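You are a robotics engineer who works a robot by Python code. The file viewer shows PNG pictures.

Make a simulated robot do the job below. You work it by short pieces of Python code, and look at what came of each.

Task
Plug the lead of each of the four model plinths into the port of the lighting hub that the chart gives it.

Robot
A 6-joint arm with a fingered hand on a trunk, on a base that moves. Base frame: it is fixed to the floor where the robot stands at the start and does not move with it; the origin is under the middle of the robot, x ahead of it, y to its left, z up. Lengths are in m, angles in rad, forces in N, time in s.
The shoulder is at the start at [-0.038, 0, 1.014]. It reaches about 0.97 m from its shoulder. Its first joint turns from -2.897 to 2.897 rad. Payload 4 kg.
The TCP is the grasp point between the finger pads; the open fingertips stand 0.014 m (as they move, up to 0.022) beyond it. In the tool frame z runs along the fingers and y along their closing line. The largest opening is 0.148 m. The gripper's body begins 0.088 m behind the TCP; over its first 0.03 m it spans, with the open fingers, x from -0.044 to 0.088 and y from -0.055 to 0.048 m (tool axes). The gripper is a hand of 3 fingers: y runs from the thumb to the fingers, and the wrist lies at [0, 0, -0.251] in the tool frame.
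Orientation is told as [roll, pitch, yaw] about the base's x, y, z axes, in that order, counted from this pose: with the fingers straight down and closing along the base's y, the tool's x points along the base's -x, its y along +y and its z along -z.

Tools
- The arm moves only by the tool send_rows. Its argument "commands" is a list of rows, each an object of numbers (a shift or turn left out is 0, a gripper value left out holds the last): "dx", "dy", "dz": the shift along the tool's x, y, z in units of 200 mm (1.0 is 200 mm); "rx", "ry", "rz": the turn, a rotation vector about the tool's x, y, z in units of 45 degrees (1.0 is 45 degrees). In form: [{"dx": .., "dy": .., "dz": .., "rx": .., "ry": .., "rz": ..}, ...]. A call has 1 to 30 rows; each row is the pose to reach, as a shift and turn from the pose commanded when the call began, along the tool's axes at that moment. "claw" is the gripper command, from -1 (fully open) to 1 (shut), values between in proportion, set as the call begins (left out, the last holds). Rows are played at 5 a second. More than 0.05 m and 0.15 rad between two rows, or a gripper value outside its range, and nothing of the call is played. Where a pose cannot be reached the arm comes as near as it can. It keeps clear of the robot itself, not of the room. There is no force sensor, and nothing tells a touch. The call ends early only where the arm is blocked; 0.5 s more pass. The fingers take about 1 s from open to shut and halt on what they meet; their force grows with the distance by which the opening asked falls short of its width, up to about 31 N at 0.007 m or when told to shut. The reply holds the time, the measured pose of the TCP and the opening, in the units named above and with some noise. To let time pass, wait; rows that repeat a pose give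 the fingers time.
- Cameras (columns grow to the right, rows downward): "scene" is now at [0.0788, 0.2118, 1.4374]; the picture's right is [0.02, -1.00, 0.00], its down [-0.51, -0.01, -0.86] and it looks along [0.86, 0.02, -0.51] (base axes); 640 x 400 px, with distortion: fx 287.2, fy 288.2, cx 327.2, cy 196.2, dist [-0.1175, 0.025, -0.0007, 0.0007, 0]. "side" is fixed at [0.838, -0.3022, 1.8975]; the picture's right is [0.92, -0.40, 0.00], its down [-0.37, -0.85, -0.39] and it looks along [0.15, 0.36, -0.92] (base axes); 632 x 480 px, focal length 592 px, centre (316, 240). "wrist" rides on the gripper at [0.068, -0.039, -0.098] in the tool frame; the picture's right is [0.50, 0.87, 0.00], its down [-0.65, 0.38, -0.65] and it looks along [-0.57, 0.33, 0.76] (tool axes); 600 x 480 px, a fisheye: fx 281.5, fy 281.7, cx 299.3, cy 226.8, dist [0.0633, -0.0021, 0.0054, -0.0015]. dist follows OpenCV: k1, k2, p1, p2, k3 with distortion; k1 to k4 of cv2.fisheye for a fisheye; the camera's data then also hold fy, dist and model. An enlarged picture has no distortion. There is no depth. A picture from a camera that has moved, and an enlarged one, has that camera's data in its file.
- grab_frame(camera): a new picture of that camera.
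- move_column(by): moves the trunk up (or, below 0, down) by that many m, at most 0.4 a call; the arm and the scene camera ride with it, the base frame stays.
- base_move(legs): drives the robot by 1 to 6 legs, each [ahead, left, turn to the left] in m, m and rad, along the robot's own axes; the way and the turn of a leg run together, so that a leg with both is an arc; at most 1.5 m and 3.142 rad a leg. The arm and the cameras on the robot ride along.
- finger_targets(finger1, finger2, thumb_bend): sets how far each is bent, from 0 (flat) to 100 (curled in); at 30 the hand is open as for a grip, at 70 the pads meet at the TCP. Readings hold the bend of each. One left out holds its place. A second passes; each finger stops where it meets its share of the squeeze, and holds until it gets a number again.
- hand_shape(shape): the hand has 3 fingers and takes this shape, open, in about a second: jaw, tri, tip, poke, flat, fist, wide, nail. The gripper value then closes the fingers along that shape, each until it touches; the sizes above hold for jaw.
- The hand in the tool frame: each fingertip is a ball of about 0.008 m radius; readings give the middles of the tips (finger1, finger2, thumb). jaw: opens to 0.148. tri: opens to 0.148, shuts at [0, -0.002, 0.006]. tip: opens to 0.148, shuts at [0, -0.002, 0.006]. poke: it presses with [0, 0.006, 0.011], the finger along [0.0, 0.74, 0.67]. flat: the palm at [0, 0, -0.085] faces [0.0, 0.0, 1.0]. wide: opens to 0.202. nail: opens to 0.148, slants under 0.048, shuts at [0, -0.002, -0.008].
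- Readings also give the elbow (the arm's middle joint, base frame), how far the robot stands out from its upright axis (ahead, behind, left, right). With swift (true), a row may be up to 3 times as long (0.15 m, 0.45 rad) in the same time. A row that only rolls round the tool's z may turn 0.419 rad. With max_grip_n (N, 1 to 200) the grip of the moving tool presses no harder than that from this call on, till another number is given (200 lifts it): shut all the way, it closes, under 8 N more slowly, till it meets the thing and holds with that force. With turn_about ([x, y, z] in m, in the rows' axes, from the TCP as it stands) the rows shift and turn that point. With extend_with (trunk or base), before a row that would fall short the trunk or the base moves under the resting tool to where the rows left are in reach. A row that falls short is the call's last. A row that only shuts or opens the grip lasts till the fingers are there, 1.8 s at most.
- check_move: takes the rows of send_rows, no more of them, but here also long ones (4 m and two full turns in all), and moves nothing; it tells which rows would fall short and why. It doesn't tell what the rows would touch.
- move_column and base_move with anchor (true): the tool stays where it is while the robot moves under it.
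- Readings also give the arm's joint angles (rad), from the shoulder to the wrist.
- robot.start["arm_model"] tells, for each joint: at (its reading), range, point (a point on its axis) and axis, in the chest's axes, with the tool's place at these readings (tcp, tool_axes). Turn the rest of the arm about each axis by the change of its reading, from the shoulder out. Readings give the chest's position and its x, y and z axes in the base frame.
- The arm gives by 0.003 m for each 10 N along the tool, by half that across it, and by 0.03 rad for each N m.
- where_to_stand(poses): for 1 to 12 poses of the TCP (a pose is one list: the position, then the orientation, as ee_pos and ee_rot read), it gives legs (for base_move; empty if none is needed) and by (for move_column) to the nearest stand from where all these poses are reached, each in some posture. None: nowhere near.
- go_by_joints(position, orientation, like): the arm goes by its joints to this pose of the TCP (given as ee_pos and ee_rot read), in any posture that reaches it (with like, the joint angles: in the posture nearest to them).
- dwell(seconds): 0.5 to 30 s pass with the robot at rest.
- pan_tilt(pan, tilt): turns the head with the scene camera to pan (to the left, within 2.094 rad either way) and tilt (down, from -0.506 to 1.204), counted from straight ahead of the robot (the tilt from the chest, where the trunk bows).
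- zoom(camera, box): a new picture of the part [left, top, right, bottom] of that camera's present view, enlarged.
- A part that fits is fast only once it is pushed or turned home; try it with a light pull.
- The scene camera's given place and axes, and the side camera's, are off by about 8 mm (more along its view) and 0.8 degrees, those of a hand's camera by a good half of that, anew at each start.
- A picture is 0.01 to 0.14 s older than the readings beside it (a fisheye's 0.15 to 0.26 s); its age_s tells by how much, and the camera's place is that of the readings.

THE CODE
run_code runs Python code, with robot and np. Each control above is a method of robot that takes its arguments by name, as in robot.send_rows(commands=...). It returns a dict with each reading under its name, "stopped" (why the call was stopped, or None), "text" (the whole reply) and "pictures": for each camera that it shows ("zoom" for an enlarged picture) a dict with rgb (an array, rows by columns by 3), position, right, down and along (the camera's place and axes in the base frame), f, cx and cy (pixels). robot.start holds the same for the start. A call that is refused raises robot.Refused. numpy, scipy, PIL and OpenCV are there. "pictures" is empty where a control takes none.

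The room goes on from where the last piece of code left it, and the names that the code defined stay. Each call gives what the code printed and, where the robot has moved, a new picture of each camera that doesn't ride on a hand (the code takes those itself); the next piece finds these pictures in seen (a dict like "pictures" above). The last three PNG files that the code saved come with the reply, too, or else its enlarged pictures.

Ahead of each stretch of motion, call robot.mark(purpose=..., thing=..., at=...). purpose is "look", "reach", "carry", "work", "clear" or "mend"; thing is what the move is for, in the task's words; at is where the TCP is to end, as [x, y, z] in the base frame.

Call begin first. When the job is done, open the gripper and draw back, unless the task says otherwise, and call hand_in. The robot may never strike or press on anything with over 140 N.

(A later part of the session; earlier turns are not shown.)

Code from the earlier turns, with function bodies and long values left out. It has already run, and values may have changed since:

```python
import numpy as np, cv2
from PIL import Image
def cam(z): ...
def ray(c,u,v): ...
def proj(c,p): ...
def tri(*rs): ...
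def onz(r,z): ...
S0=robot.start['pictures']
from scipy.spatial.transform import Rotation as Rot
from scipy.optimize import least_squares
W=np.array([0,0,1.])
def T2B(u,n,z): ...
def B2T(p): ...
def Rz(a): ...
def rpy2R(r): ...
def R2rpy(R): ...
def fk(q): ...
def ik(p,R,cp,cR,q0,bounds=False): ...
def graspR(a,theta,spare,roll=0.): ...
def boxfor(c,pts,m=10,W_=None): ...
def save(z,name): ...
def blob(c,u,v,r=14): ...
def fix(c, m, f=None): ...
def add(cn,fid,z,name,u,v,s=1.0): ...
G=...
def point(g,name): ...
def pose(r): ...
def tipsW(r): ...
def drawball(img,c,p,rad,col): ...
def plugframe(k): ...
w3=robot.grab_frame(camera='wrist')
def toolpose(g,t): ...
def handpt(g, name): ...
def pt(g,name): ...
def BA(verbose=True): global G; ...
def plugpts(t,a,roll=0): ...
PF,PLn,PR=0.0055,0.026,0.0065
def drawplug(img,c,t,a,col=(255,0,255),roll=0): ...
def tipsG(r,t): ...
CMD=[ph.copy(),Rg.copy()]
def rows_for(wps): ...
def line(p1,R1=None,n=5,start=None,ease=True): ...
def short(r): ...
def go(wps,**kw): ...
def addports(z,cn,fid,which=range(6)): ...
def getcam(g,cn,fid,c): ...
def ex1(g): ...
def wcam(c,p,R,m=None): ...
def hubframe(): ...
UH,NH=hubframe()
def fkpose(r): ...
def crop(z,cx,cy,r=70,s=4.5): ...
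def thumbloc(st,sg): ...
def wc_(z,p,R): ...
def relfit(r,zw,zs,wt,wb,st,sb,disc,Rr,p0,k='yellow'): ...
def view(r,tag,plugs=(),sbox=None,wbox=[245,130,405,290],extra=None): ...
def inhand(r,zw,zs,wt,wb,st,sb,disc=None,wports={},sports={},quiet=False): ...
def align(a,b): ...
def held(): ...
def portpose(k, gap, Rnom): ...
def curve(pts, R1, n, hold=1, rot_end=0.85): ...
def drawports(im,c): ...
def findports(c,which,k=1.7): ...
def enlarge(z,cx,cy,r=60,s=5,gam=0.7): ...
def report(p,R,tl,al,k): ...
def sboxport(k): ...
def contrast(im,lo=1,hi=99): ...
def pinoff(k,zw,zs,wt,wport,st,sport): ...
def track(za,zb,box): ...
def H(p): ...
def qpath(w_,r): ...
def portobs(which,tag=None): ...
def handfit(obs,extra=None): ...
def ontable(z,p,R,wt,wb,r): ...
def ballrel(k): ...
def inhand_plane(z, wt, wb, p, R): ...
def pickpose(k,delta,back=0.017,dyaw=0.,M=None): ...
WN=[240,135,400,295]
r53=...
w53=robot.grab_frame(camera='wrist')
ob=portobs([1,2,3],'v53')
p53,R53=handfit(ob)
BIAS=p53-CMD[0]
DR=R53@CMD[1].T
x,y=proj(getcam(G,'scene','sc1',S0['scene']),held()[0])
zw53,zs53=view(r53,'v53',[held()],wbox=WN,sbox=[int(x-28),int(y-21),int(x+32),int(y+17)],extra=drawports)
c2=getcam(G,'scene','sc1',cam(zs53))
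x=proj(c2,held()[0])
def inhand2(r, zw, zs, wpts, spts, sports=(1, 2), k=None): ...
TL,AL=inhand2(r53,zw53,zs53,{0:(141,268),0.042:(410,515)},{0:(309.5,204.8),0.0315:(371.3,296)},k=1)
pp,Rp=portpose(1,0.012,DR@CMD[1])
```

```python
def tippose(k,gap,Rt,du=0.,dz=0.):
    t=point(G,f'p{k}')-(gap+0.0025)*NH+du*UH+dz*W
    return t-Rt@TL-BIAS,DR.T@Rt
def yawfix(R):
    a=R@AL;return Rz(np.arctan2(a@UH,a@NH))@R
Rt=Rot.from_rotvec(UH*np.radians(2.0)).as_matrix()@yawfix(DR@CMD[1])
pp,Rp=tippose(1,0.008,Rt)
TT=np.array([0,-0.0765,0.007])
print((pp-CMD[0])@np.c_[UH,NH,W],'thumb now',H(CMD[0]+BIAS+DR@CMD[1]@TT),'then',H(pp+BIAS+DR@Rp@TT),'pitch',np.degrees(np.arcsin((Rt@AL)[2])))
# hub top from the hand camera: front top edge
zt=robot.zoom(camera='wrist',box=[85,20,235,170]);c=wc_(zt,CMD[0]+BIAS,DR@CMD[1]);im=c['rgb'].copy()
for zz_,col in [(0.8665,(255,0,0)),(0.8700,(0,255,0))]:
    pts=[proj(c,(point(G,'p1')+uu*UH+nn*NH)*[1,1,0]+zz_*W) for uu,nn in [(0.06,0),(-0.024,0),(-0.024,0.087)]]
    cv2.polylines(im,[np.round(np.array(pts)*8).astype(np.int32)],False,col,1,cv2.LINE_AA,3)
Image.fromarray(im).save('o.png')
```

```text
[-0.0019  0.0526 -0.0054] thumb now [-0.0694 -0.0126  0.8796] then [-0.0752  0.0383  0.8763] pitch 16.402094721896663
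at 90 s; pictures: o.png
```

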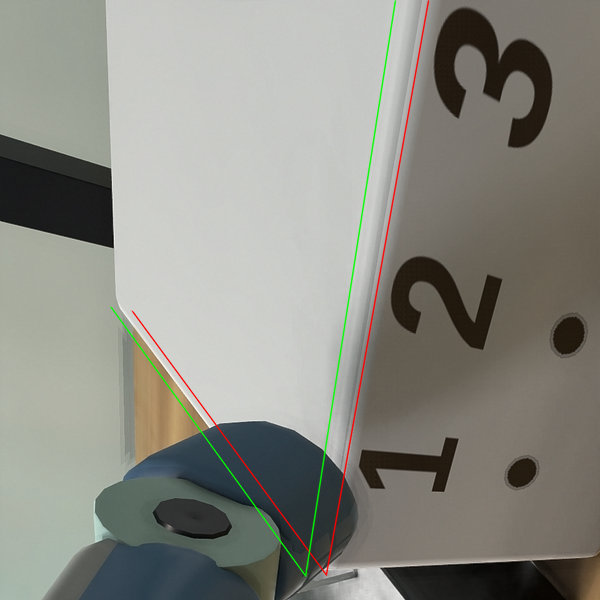

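```python
import inspect
zw,zs=view(r53,'a',plugs=[held()] if False else (),wbox=WN,extra=drawports)
zz=robot.zoom(camera='side',box=[300,60,500,210]);save(zz,'side.png')
```

```text
at 90 s; pictures: a_w.png, a_s.png, side.png
```

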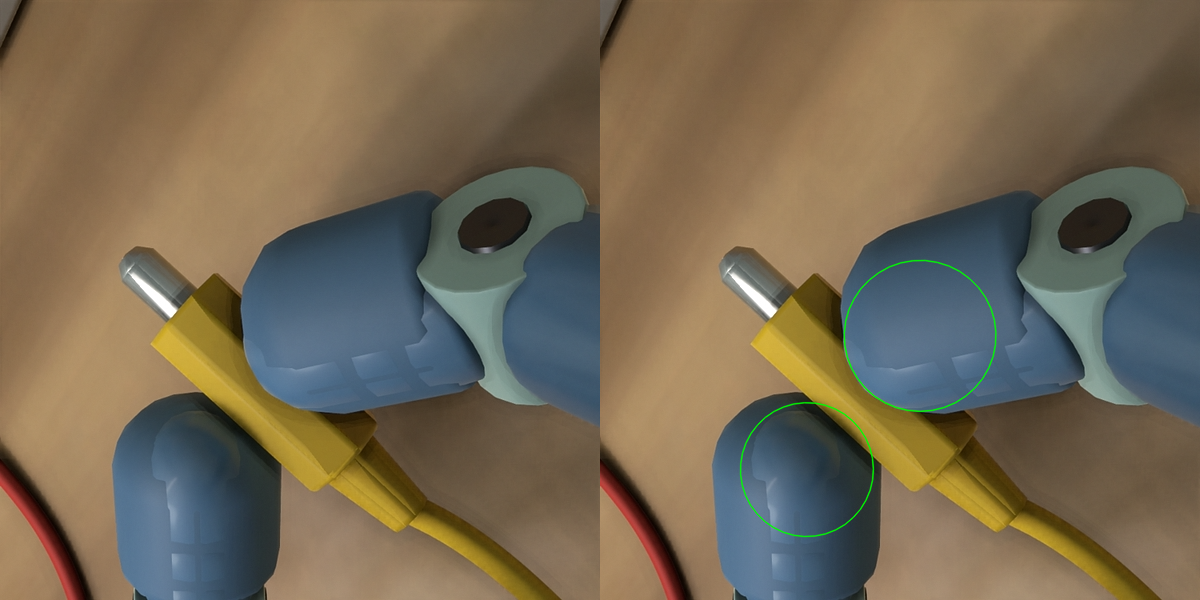

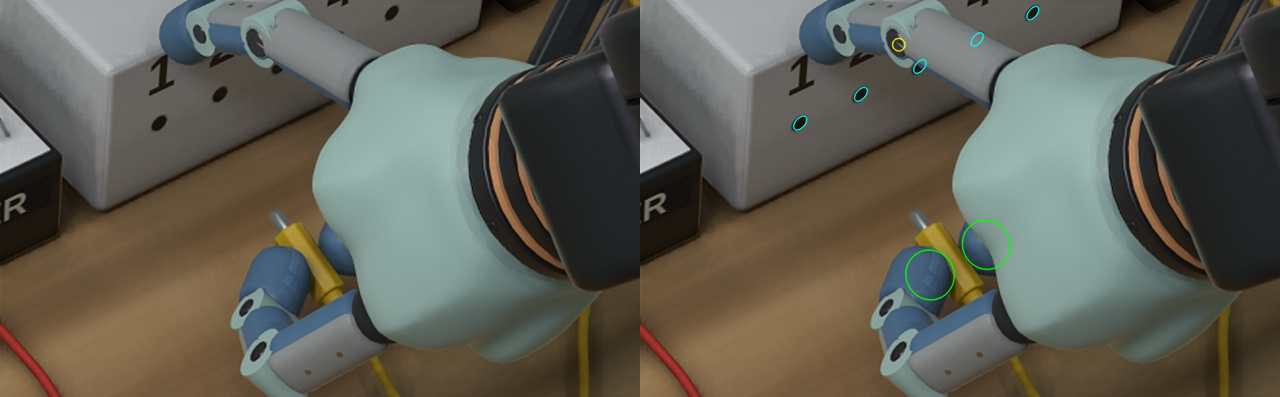

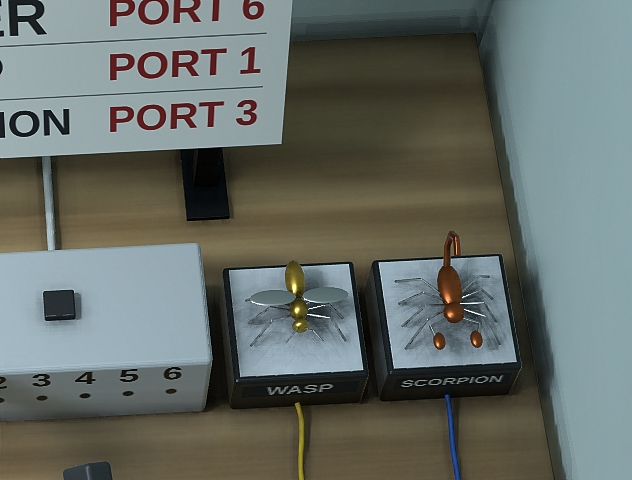

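```python
save(robot.grab_frame(camera='side'),'side.png') if False else None
a=robot.grab_frame(camera='side');b=robot.grab_frame(camera='wrist');c_=robot.grab_frame(camera='scene')
save(a,'side.png');save(b,'wr.png');save(c_,'sc.png')
R0_=yawfix(DR@CMD[1])
for lean in [0,2,3,4,5,6,8]:
    Rt=Rot.from_rotvec(UH*np.radians(lean)).as_matrix()@R0_
    pp,Rp=tippose(1,0.002,Rt)
    p=pp+BIAS
    print(lean,'thumb',H(p+Rt@TT),'pitch',np.degrees(np.arcsin((Rt@AL)[2])),'f1',H(p+Rt@np.array([0.0131,0.0055,-0.0089])))
print(UH,NH,TT)
```

```text
0 thumb [-0.0752  0.0458  0.8746] pitch 14.402094721896658 f1 [-0.0574 -0.0252  0.8322]
2 thumb [-0.0752  0.0443  0.8763] pitch 16.402094721896663 f1 [-0.0574 -0.0252  0.8315]
3 thumb [-0.0752  0.0435  0.8771] pitch 17.402094721896674 f1 [-0.0574 -0.0251  0.8311]
4 thumb [-0.0752  0.0427  0.878 ] pitch 18.402094721896674 f1 [-0.0574 -0.0251  0.8308]
5 thumb [-0.0752  0.0419  0.8788] pitch 19.402094721896674 f1 [-0.0574 -0.0251  0.8304]
6 thumb [-0.0752  0.0411  0.8796] pitch 20.402094721896677 f1 [-0.0574 -0.025   0.8301]
8 thumb [-0.0752  0.0395  0.8812] pitch 22.402094721896688 f1 [-0.0574 -0.0249  0.8293]
[ 0.9402 -0.3407  0.    ] [ 0.3407  0.9402 -0.    ] [ 0.     -0.0765  0.007 ]
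at 90 s; pictures: side.png, wr.png, sc.png
```

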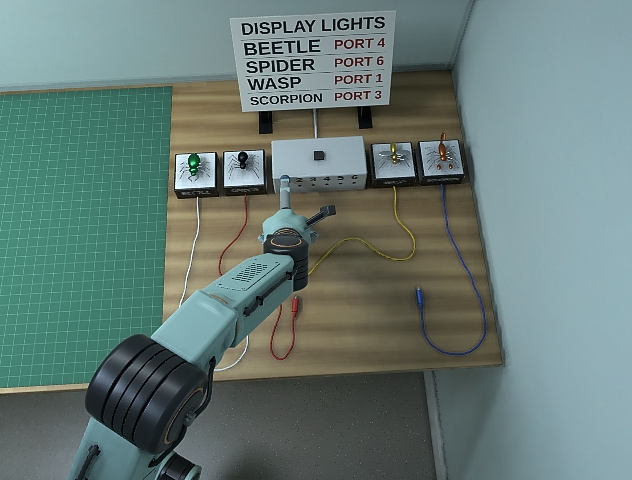

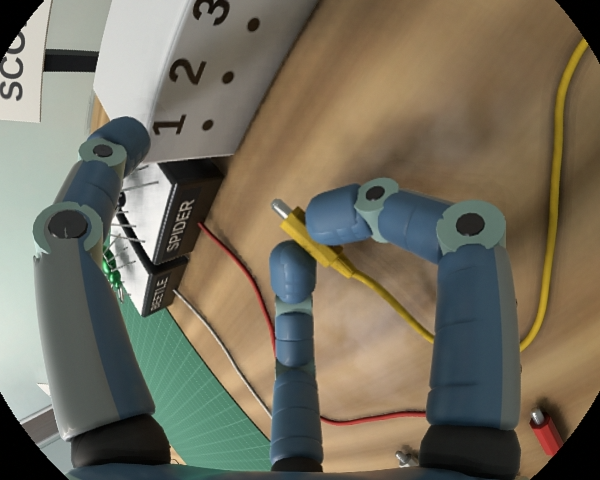

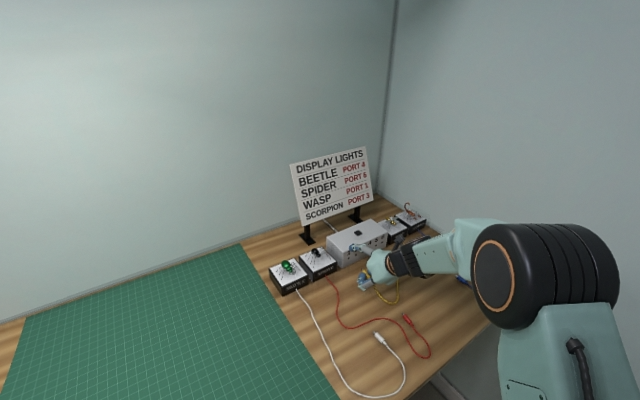

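```python
Rt=Rot.from_rotvec(UH*np.radians(5)).as_matrix()@R0_
pp,Rp=tippose(1,0.008,Rt,dz=0.0005)
pm,_=tippose(1,0.035,Rt,dz=0.004)
robot.mark(purpose='carry',thing='plug of the Wasp lead (yellow), to port 1',at=[float(x) for x in pp])
r54=go(curve([pm,pp],Rp,8,hold=2,rot_end=0.5))
ob=portobs([1,2,3,4],'a')
p_,R_=handfit(ob)
BIAS=p_-CMD[0];DR=R_@CMD[1].T
zw,zs=view(r54,'a',plugs=[held()],wbox=WN,sbox=sboxport(1),extra=drawports)
```

```text
t 92.3 stop None ee-cmd [0.001  0.001  0.0003] rot [-0.0016  0.002   0.0019] bend [72.0, 72.0, 33.0] tips [[0.0132, 0.0064, -0.008], [-0.0119, 0.0057, -0.008]] q [-0.038, 0.733, 0.0, 1.384, 1.286, 0.45, 1.403]
hand shift (u,n,z) [-0.0008  0.0011 -0.0004] +- [0.     0.0002 0.0002] rot [-0.0001 -0.0001  0.0006] res [ 0.1  0.3 -0.1 -0.4 -0.   0.1]
at 92 s; pictures: scene, side, a_p.png, a_w.png, a_s.png
```

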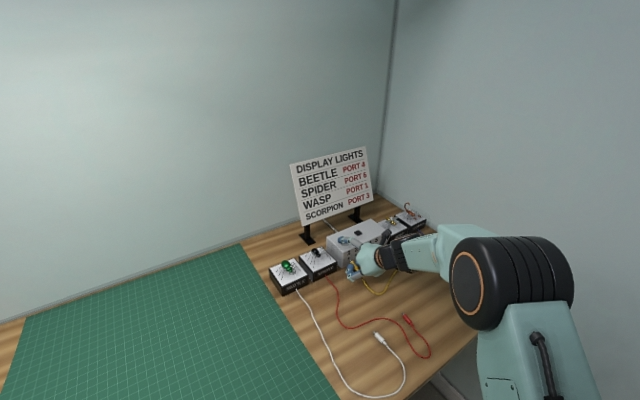

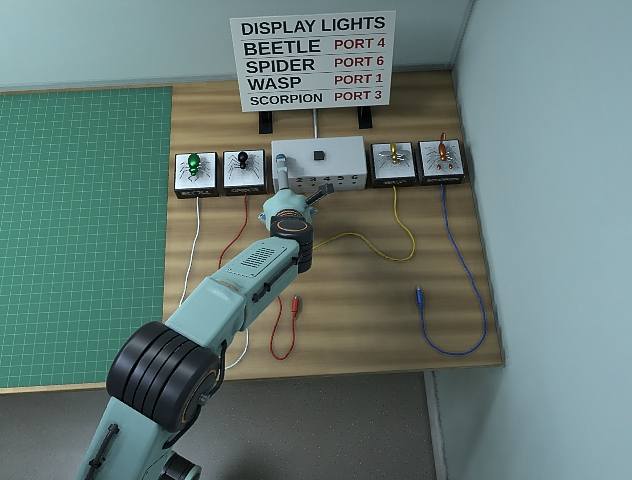

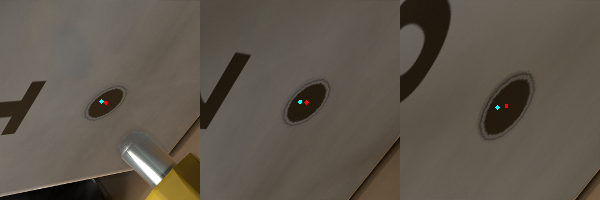

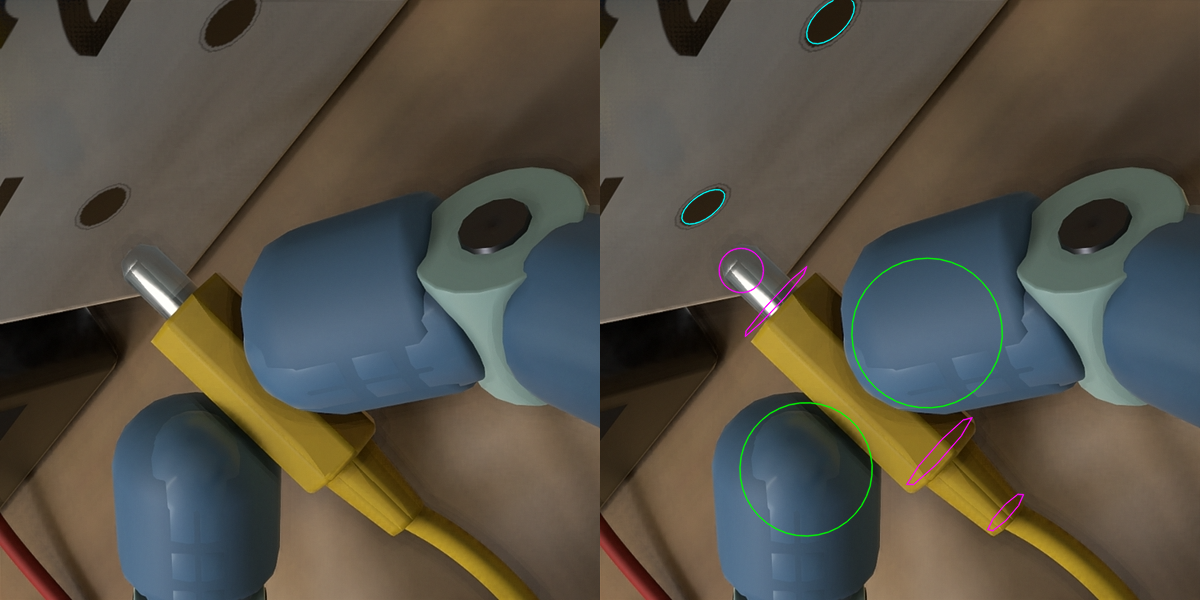

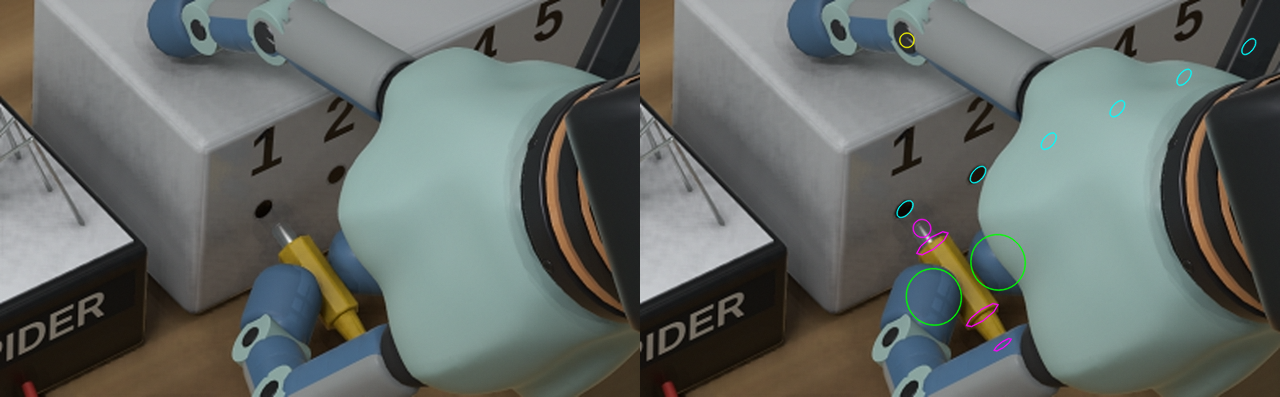

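```python
def grid(z,cx,cy,r=60,s=5,gam=0.6,marks=()):
    im=enlarge(z,cx,cy,r,s,gam).copy()
    for v in range(int(np.ceil((cx-r)/10))*10,int(cx+r)+1,10):
        x=int((v-cx+r)*s);cv2.line(im,(x,0),(x,8),(255,255,0),1)
        if v%20==0: cv2.putText(im,str(v),(x-12,20),0,0.4,(255,255,0),1)
    for v in range(int(np.ceil((cy-r)/10))*10,int(cy+r)+1,10):
        y=int((v-cy+r)*s);cv2.line(im,(0,y),(8,y),(255,255,0),1)
        if v%20==0: cv2.putText(im,str(v),(10,y+4),0,0.4,(255,255,0),1)
    for m in marks: cv2.drawMarker(im,(int((m[0]-cx+r)*s),int((m[1]-cy+r)*s)),(255,0,255),cv2.MARKER_CROSS,10,1)
    return im
def pinoutline(im,c,t,a,cx,cy,r,s,col=(0,255,0)):
    sd=np.cross(a,W);sd/=np.linalg.norm(sd);up=np.cross(sd,a)
    for d,rad in ((0.0025,0.0013),(0.0013,0.0025),(-PF,0.0025)):
        pts=np.array([proj(c,t+d*a+rad*(sd*np.cos(q)+up*np.sin(q))) for q in np.linspace(0,2*np.pi,30)])
        pts=(pts-[cx-r,cy-r])*s
        cv2.polylines(im,[np.round(pts*8).astype(np.int32)],True,col,1,cv2.LINE_AA,3)
def closeup(zw,zs,k,t,a,tag='c'):
    cw=wc_(zw,CMD[0]+BIAS,DR@CMD[1]);cs=getcam(G,'scene','sc1',cam(zs));P=point(G,f'p{k}');ims=[];ims2=[]
    for z,c,r,s in ((zw,cw,75,4),(zs,cs,37.5,8)):
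        x=(proj(c,t)+proj(c,P))/2;im=grid(z,x[0],x[1],r,s);im2=im.copy();pinoutline(im2,c,t,a,x[0],x[1],r,s)
        pts=(np.array([proj(c,P+0.003*(UH*np.cos(q)+W*np.sin(q))) for q in np.linspace(0,2*np.pi,30)])-[x[0]-r,x[1]-r])*s
        cv2.polylines(im2,[np.round(pts*8).astype(np.int32)],True,(0,255,255),1,cv2.LINE_AA,3)
        Image.fromarray(np.hstack([im,im2])).save(tag+('_w' if z is zw else '_s')+'.png')
        print('pred t',proj(c,t),'port',proj(c,P))
closeup(zw,zs,1,*held())
t_,a_=held();d=t_-point(G,'p1');print(d@UH,-d@NH-0.0025,d[2])
```

```text
pred t [140.8268 270.0019] port [102.9162 206.5333]
pred t [281.5387 227.8639] port [264.5646 208.571 ]
-0.0008362433875644625 0.006879387211987883 0.00010373238818894848
at 92 s; pictures: c_w.png, c_s.png
```

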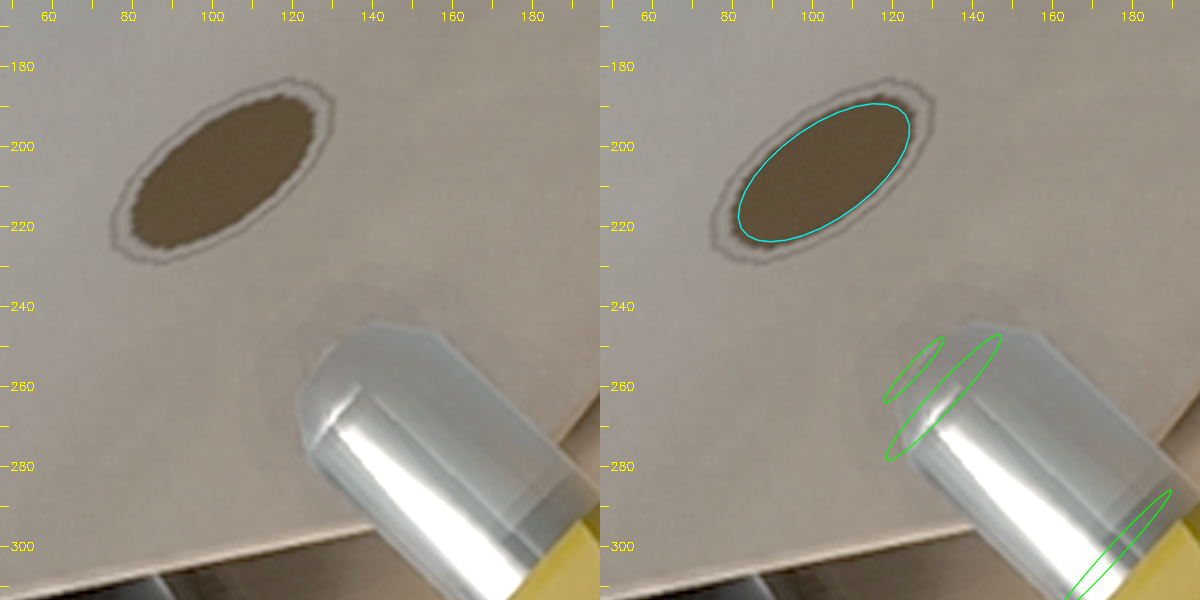

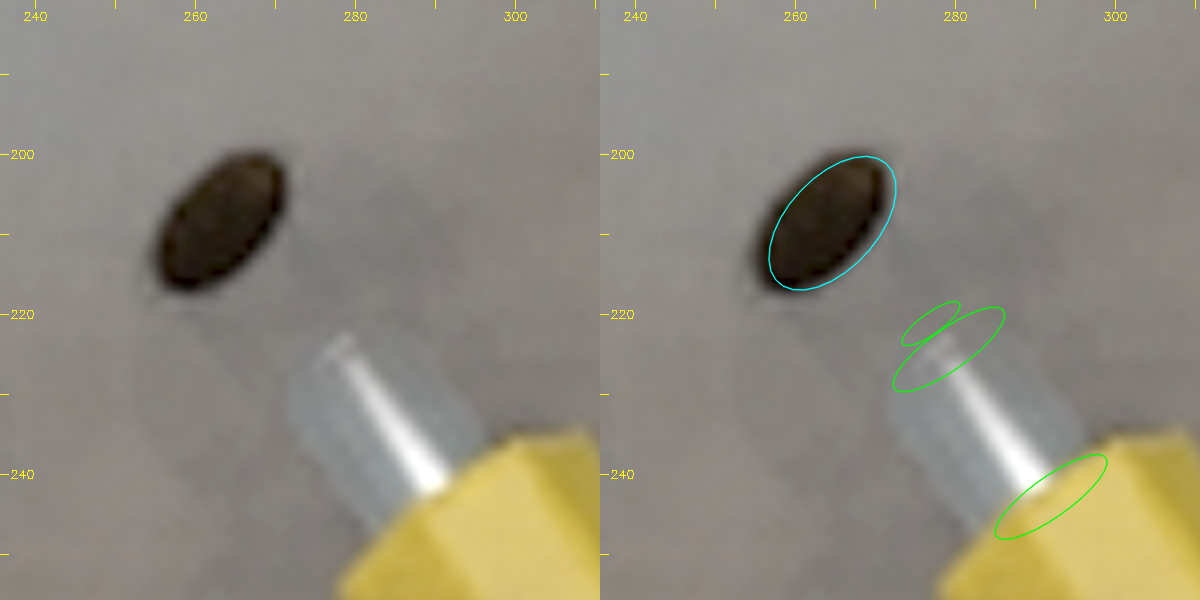

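```python
TL2,AL2=inhand2(r54,zw,zs,{-0.0013:(140.5,262),0.0315:(342,454),0.042:(410,517)},{-0.0013:(278.7,226),0.0315:(342,317)},sports=(1,2),k=1)
print(TL,TL2,AL,AL2)
cs=getcam(G,'scene','sc1',cam(zs));cw=wc_(zw,CMD[0]+BIAS,DR@CMD[1])
pw=blob(cw,103,206,r=32);ps=blob(cs,263,208,r=14);print(pw,ps)
pinoff(1,zw,zs,(140.5,262),np.array(pw),(278.7,226),np.array(ps))
P=point(G,'p1')
for c in (cw,cs):
    print([np.round((proj(c,P+0.001*v)-proj(c,P)),2) for v in (UH,NH,W)])
```

```text
yaw(left+) -0.4 pitch 18.4 res [-0.1  0.3  0.6  0.1 -0.6 -0.4  0.6  0.6 -0.3 -0.6 -0.2  0. ] scene shift [-1.5  0.2]
    ball: right 0.0126 fwd -0.0144 up 0.0035
    ball: right -0.0125 fwd -0.0156 up 0.0044
  pin to port: u -0.0005 gap 0.0073 z -0.0006
[ 0.0019 -0.011   0.0049] [ 0.0022 -0.0102  0.005 ] [ 0.0654 -0.8893  0.4526] [ 0.0736 -0.8811  0.4671]
(np.float64(102.69923811945584), np.float64(206.1468698348118)) (np.float64(263.1132876938304), np.float64(208.74369020125374))
pin end to port: u -0.0004 z -0.0002 gap scene 0.0057 gap wrist 0.0061 +- [0.0002 0.0003 0.0002 0.0002]
[array([ 3.94, -5.76]), array([-4.37, -6.1 ]), array([-6.  ,  0.54])]
[array([ 2.64, -1.25]), array([-2.03, -1.96]), array([ 0.2 , -2.49])]
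at 92 s; pictures: none, as the robot has not moved
```

```python
TL,AL=TL2,AL2
def step(du=0,dn=0,dz=0,n=3,hold=2,R=None,**kw):
    p=CMD[0]+du*UH+dn*NH+dz*W
    w=line(p,R,n)
    return go(w+[w[-1]]*hold,**kw)
def look(r,k,ports,tag='a'):
    global BIAS,DR
    ob=portobs(ports)
    p_,R_=handfit(ob);BIAS=p_-CMD[0];DR=R_@CMD[1].T
    zw,zs=view(r,tag,plugs=[held()],wbox=WN,sbox=sboxport(k),extra=drawports)
    t_,a_=held();d=t_-point(G,f'p{k}');print('model pin: u %.4f gap %.4f z %.4f'%(d@UH,-d@NH-0.0025,d[2]))
    return zw,zs
robot.mark(purpose='work',thing='plug of the Wasp lead (yellow), into port 1',at=[float(x) for x in CMD[0]+0.015*NH+0.007*W])
r55=step(0.0004,0.0062,-0.0003,n=3)
zw,zs=look(r55,1,[2,3])
closeup(zw,zs,1,*held())
```

```text
t 93.4 stop None ee-cmd [-0.0002 -0.0004  0.0016] rot [-0.0016  0.002   0.0019] bend [72.0, 72.0, 32.0] tips [[0.0132, 0.0064, -0.008], [-0.0119, 0.0057, -0.008]] q [-0.044, 0.744, 0.0, 1.36, 1.257, 0.45, 1.438]
hand shift (u,n,z) [ 0.0001 -0.0007  0.0012] +- [0.0001 0.0002 0.0003] rot [ 0.0001  0.0001 -0.0003] res [-0.1 -0.   0.1  0. ]
model pin: u 0.0000 gap 0.0018 z 0.0003
pred t [148.3185 270.1277] port [130.4099 242.8232]
pred t [273.4891 216.2591] port [264.5646 208.571 ]
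at 93 s; pictures: scene, side, a_s.png, c_w.png, c_s.png
```

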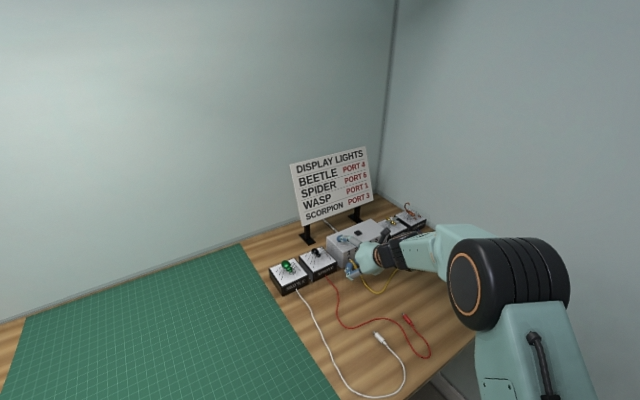

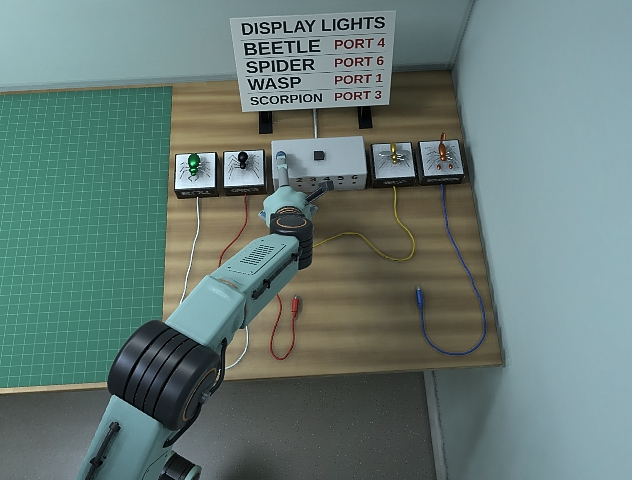

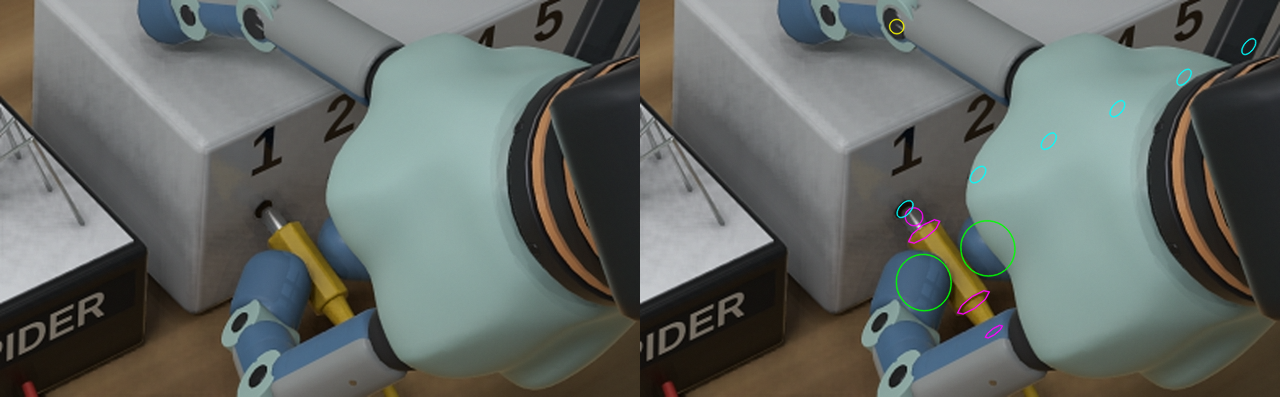

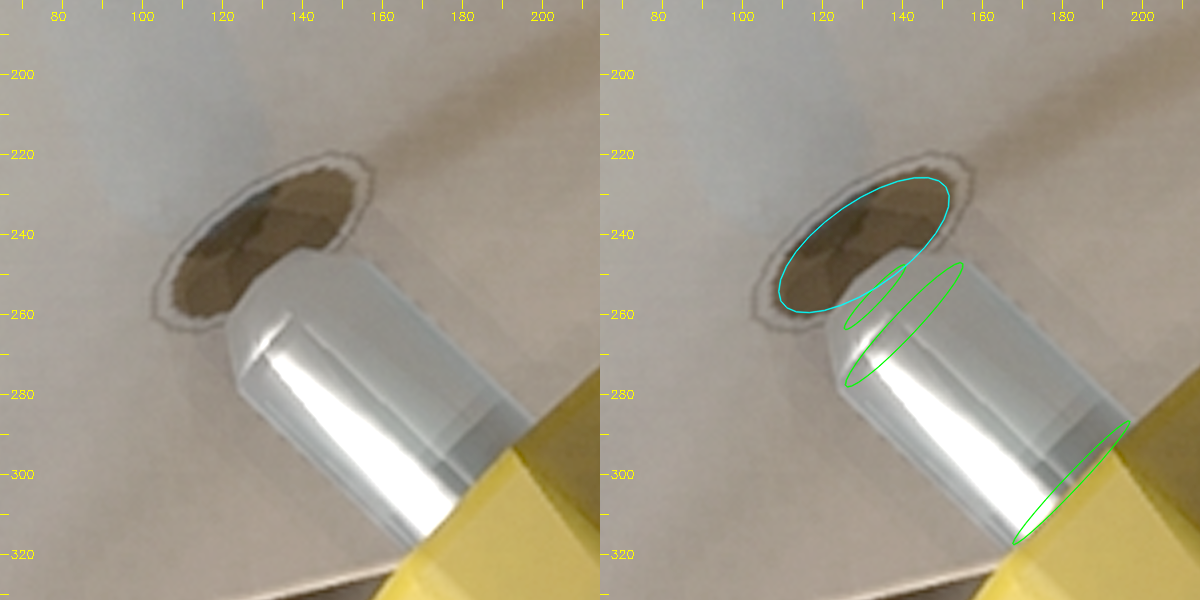

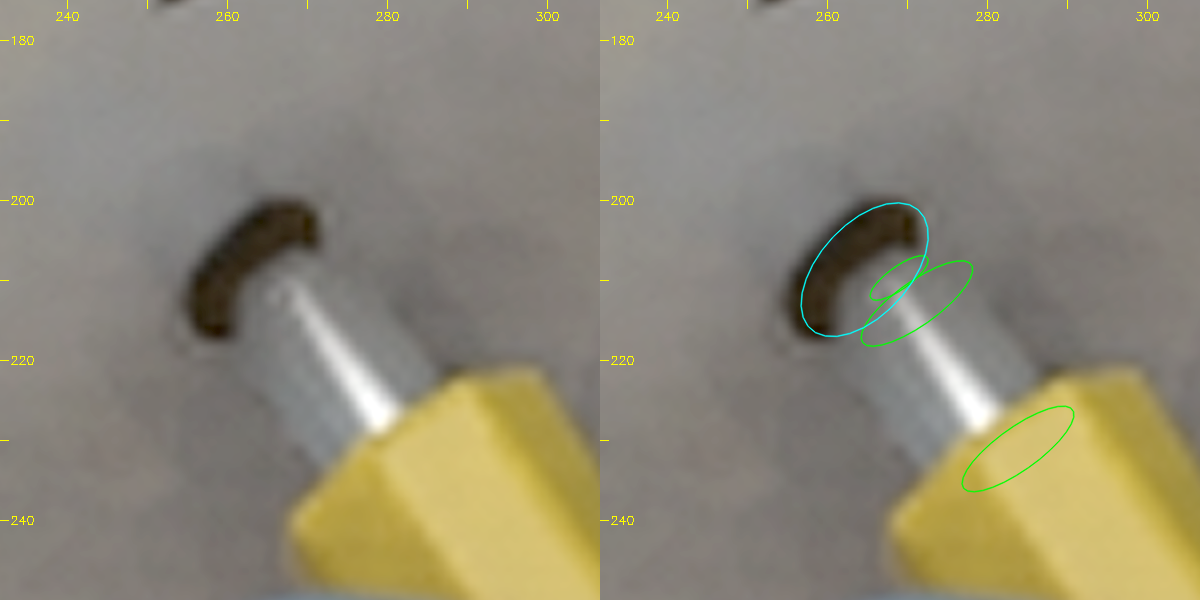

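```python
pinoff(1,zw,zs,(140.5,262),np.array([130.4,242.6]),(268.7,213.5),np.array(ps))
print(r55['fingertips'],r55['joint_angles'] if 'joint_angles' in r55 else list(r55.keys()))
p=CMD[0]+BIAS;R=DR@CMD[1];print('thumb',H(p+R@np.array(r55['fingertips'][2])))
zt=robot.zoom(camera='wrist',box=[60,70,200,210]);save(zt,'t.png')
```

```text
pin end to port: u -0.0001 z 0.0004 gap scene 0.0004 gap wrist 0.0004 +- [0.0002 0.0003 0.0002 0.0002]
[[0.0132, 0.0064, -0.008], [-0.0119, 0.0057, -0.008], [-0.0009, -0.0758, 0.0071]] ['stopped', 'text', 't', 'ee_pos', 'ee_rot', 'width', 'shape', 'bend', 'fingertips', 'joint angles', 'elbow', "joints allow a turn about the tool's z of", 'trunk travel left (down, up)', 'robot x, y, heading', 'stands out', 'chest position', 'chest axes', 'head pan, tilt', 'pictures']
thumb [-0.0765  0.0421  0.8792]
at 93 s; pictures: t.png
```

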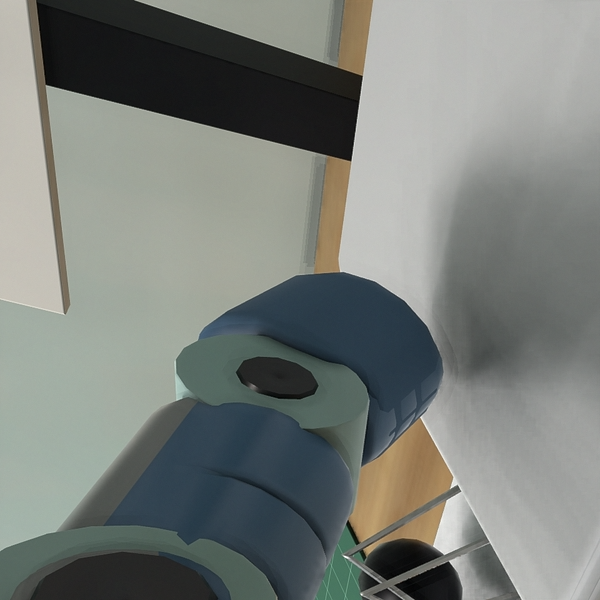

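```python
r56=step(0.0001,0.0044,-0.0008,n=3)
zw,zs=look(r56,1,[2,3])
closeup(zw,zs,1,*held())
```

```text
t 94.4 stop None ee-cmd [ 0.002  -0.0006  0.0005] rot [-0.0023  0.0033  0.0039] bend [72.0, 72.0, 32.0] tips [[0.0132, 0.0064, -0.008], [-0.0119, 0.0057, -0.008]] q [-0.045, 0.756, 0.0, 1.339, 1.239, 0.452, 1.459]
hand shift (u,n,z) [ 0.0004 -0.0011 -0.0014] +- [0.0001 0.0002 0.0003] rot [ 0.0002  0.0005 -0.0009] res [-0.2 -0.2  0.2  0.2]
model pin: u 0.0005 gap -0.0015 z -0.0019
pred t [148.3185 270.1277] port [130.2476 268.3373]
pred t [267.5735 214.7226] port [264.5646 208.571 ]
at 94 s; pictures: scene, side, a_s.png, c_w.png, c_s.png
```

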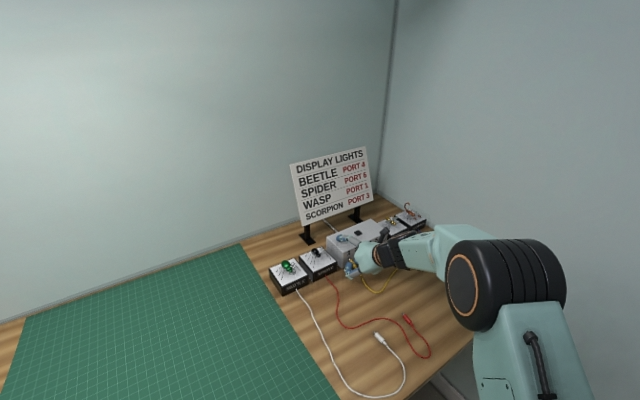

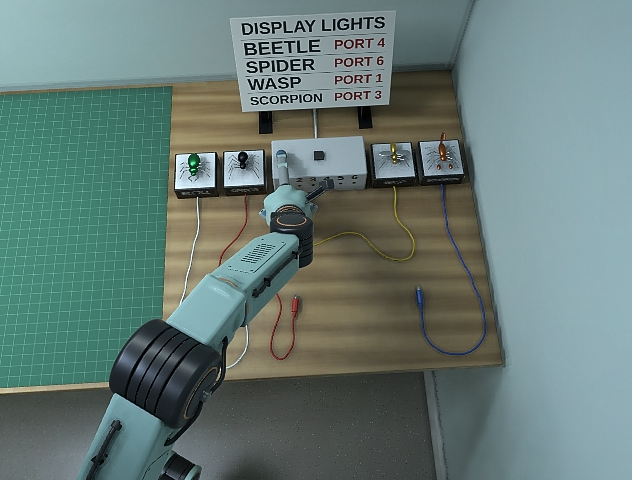

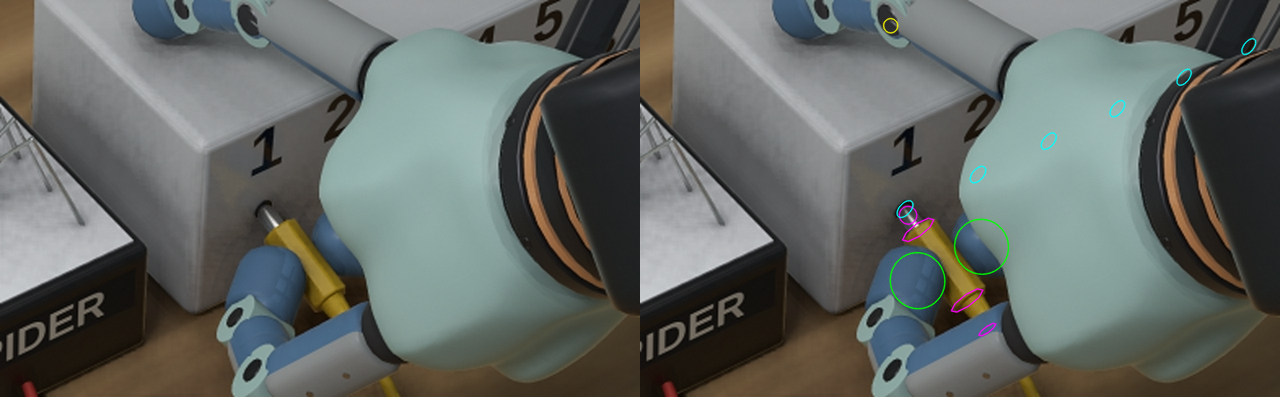

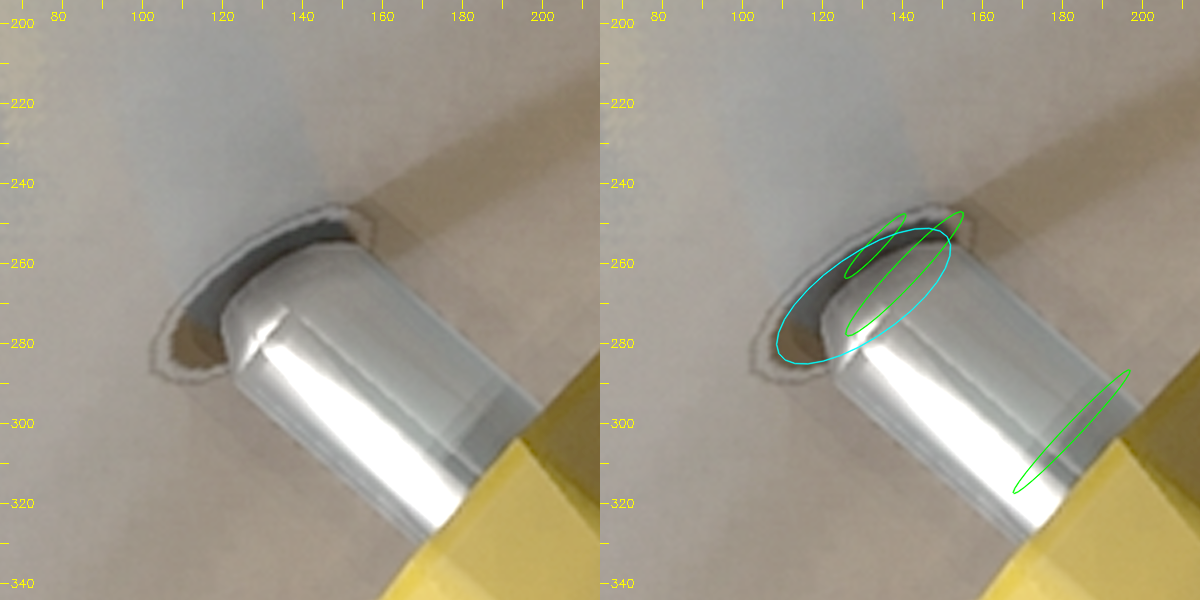

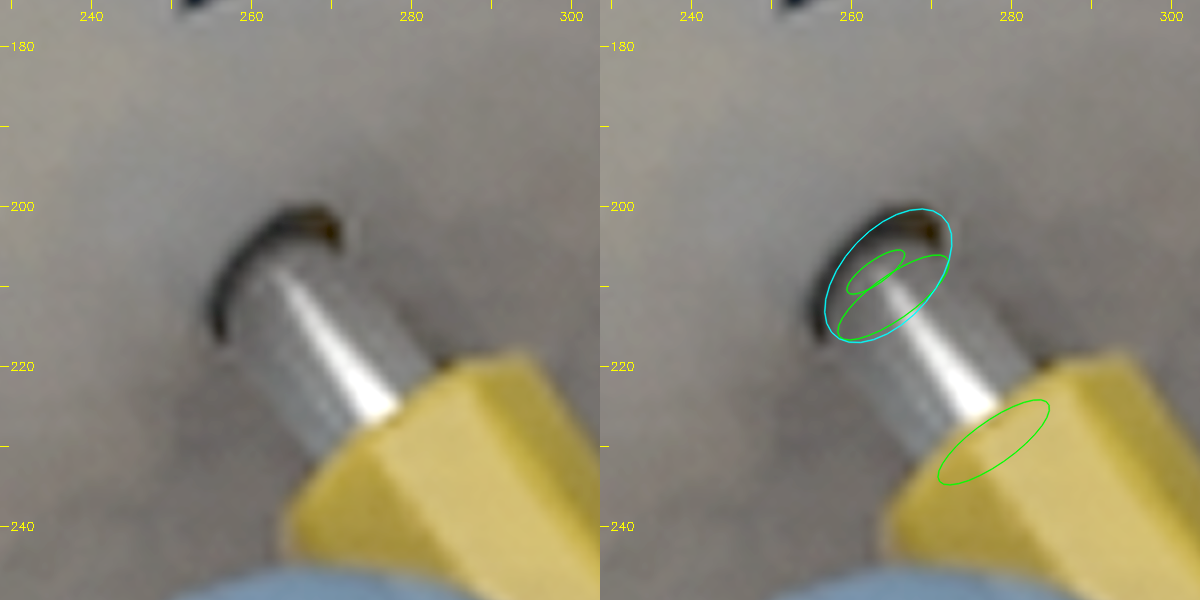

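```python
pinoff(1,zw,zs,(139.8,272.2),np.array([130.2,268.2]),(264.7,211.3),np.array(ps))
zw,zs=view(r56,'a',plugs=[held()],wbox=WN,sbox=sboxport(1),extra=drawports)
x=proj(wcam(cam(w3),CMD[0]+BIAS,DR@CMD[1]),point(G,'p1'))
zq=robot.zoom(camera='wrist',box=[int(x[0]-14),int(x[1]-12),int(x[0]+26),int(x[1]+28)]);save(zq,'q.png')
```

```text
pin end to port: u 0.0002 z -0.0007 gap scene -0.0020 gap wrist -0.0016 +- [0.0002 0.0003 0.0002 0.0002]
at 94 s; pictures: a_w.png, a_s.png, q.png
```

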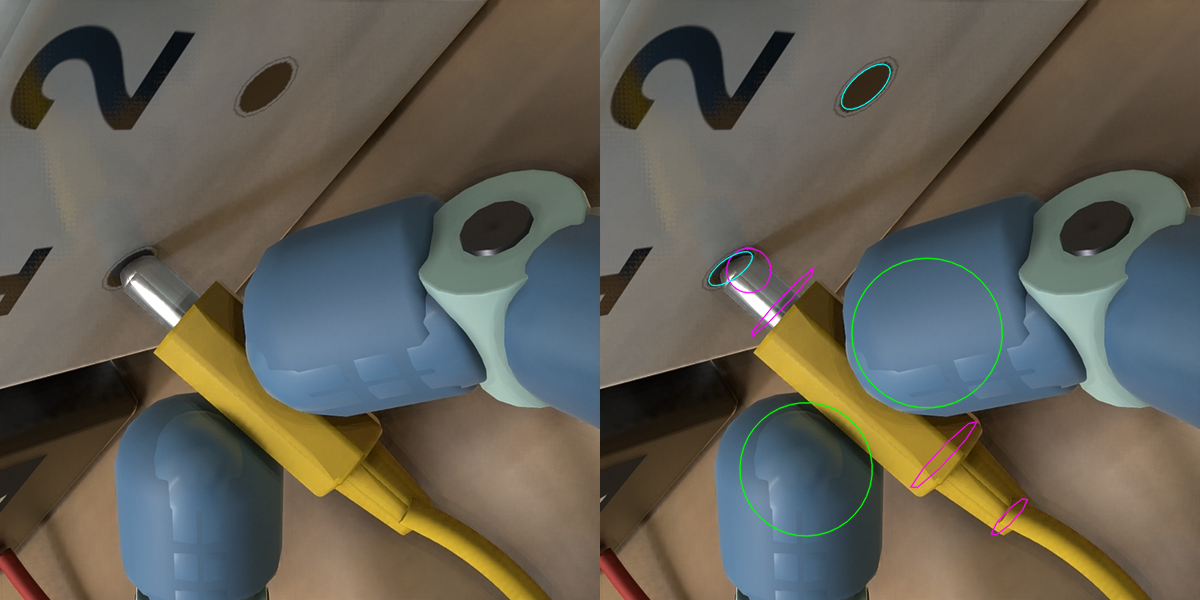

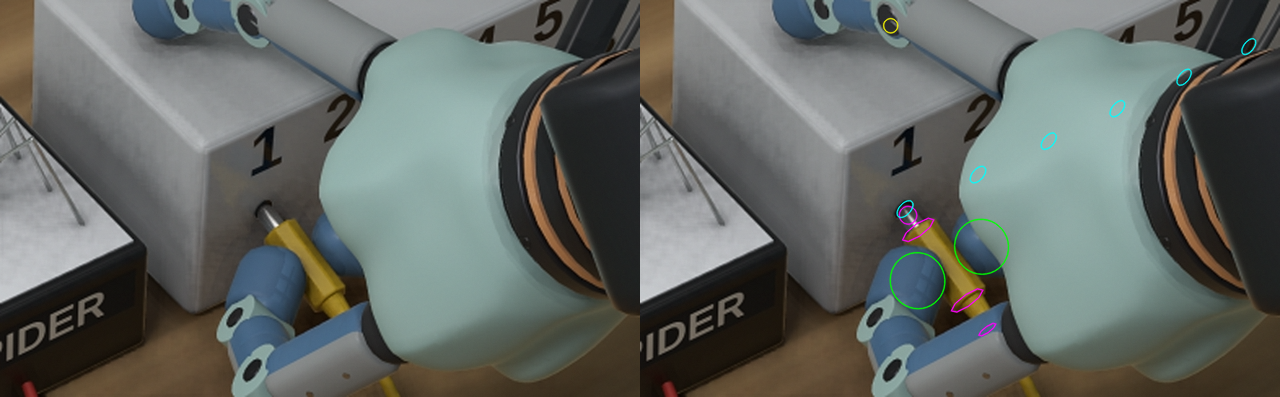

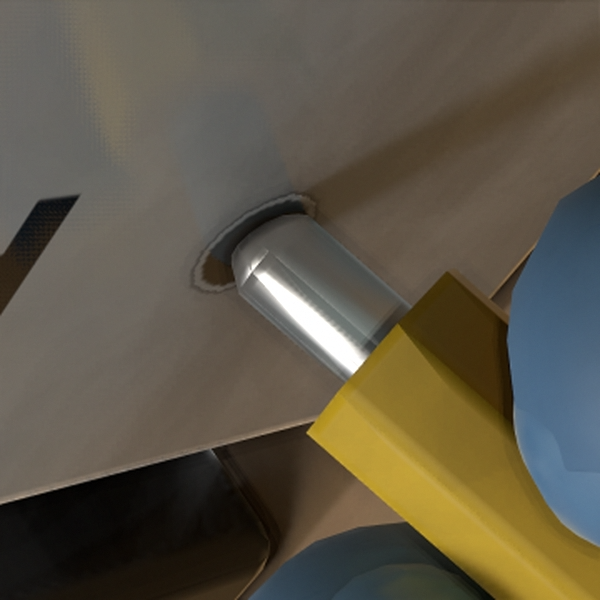

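```python
r57=step(-0.0002,0.0020,0.0020,n=3)
zw,zs=look(r57,1,[2,3])
closeup(zw,zs,1,*held())
Image.fromarray(np.hstack([cam(zw)['rgb'],cv2.resize(cam(zs)['rgb'],(967,600))])).save('a_s.png')
```

```text
t 95.5 stop None ee-cmd [ 0.0007 -0.0001 -0.0004] rot [-0.0012 -0.0002  0.0019] bend [72.0, 72.0, 31.0] tips [[0.0132, 0.0064, -0.008], [-0.0119, 0.0057, -0.008]] q [-0.049, 0.756, 0.0, 1.333, 1.229, 0.45, 1.471]
hand shift (u,n,z) [ 0.0001 -0.0001  0.0004] +- [0.0001 0.0002 0.0003] rot [-0.     -0.      0.0001] res [ 0.  0. -0. -0.]
model pin: u 0.0004 gap -0.0034 z 0.0004
pred t [148.3185 270.1277] port [153.3918 277.7989]
pred t [263.8061 205.1903] port [264.5646 208.571 ]
at 96 s; pictures: scene, side, c_w.png, c_s.png, a_s.png
```

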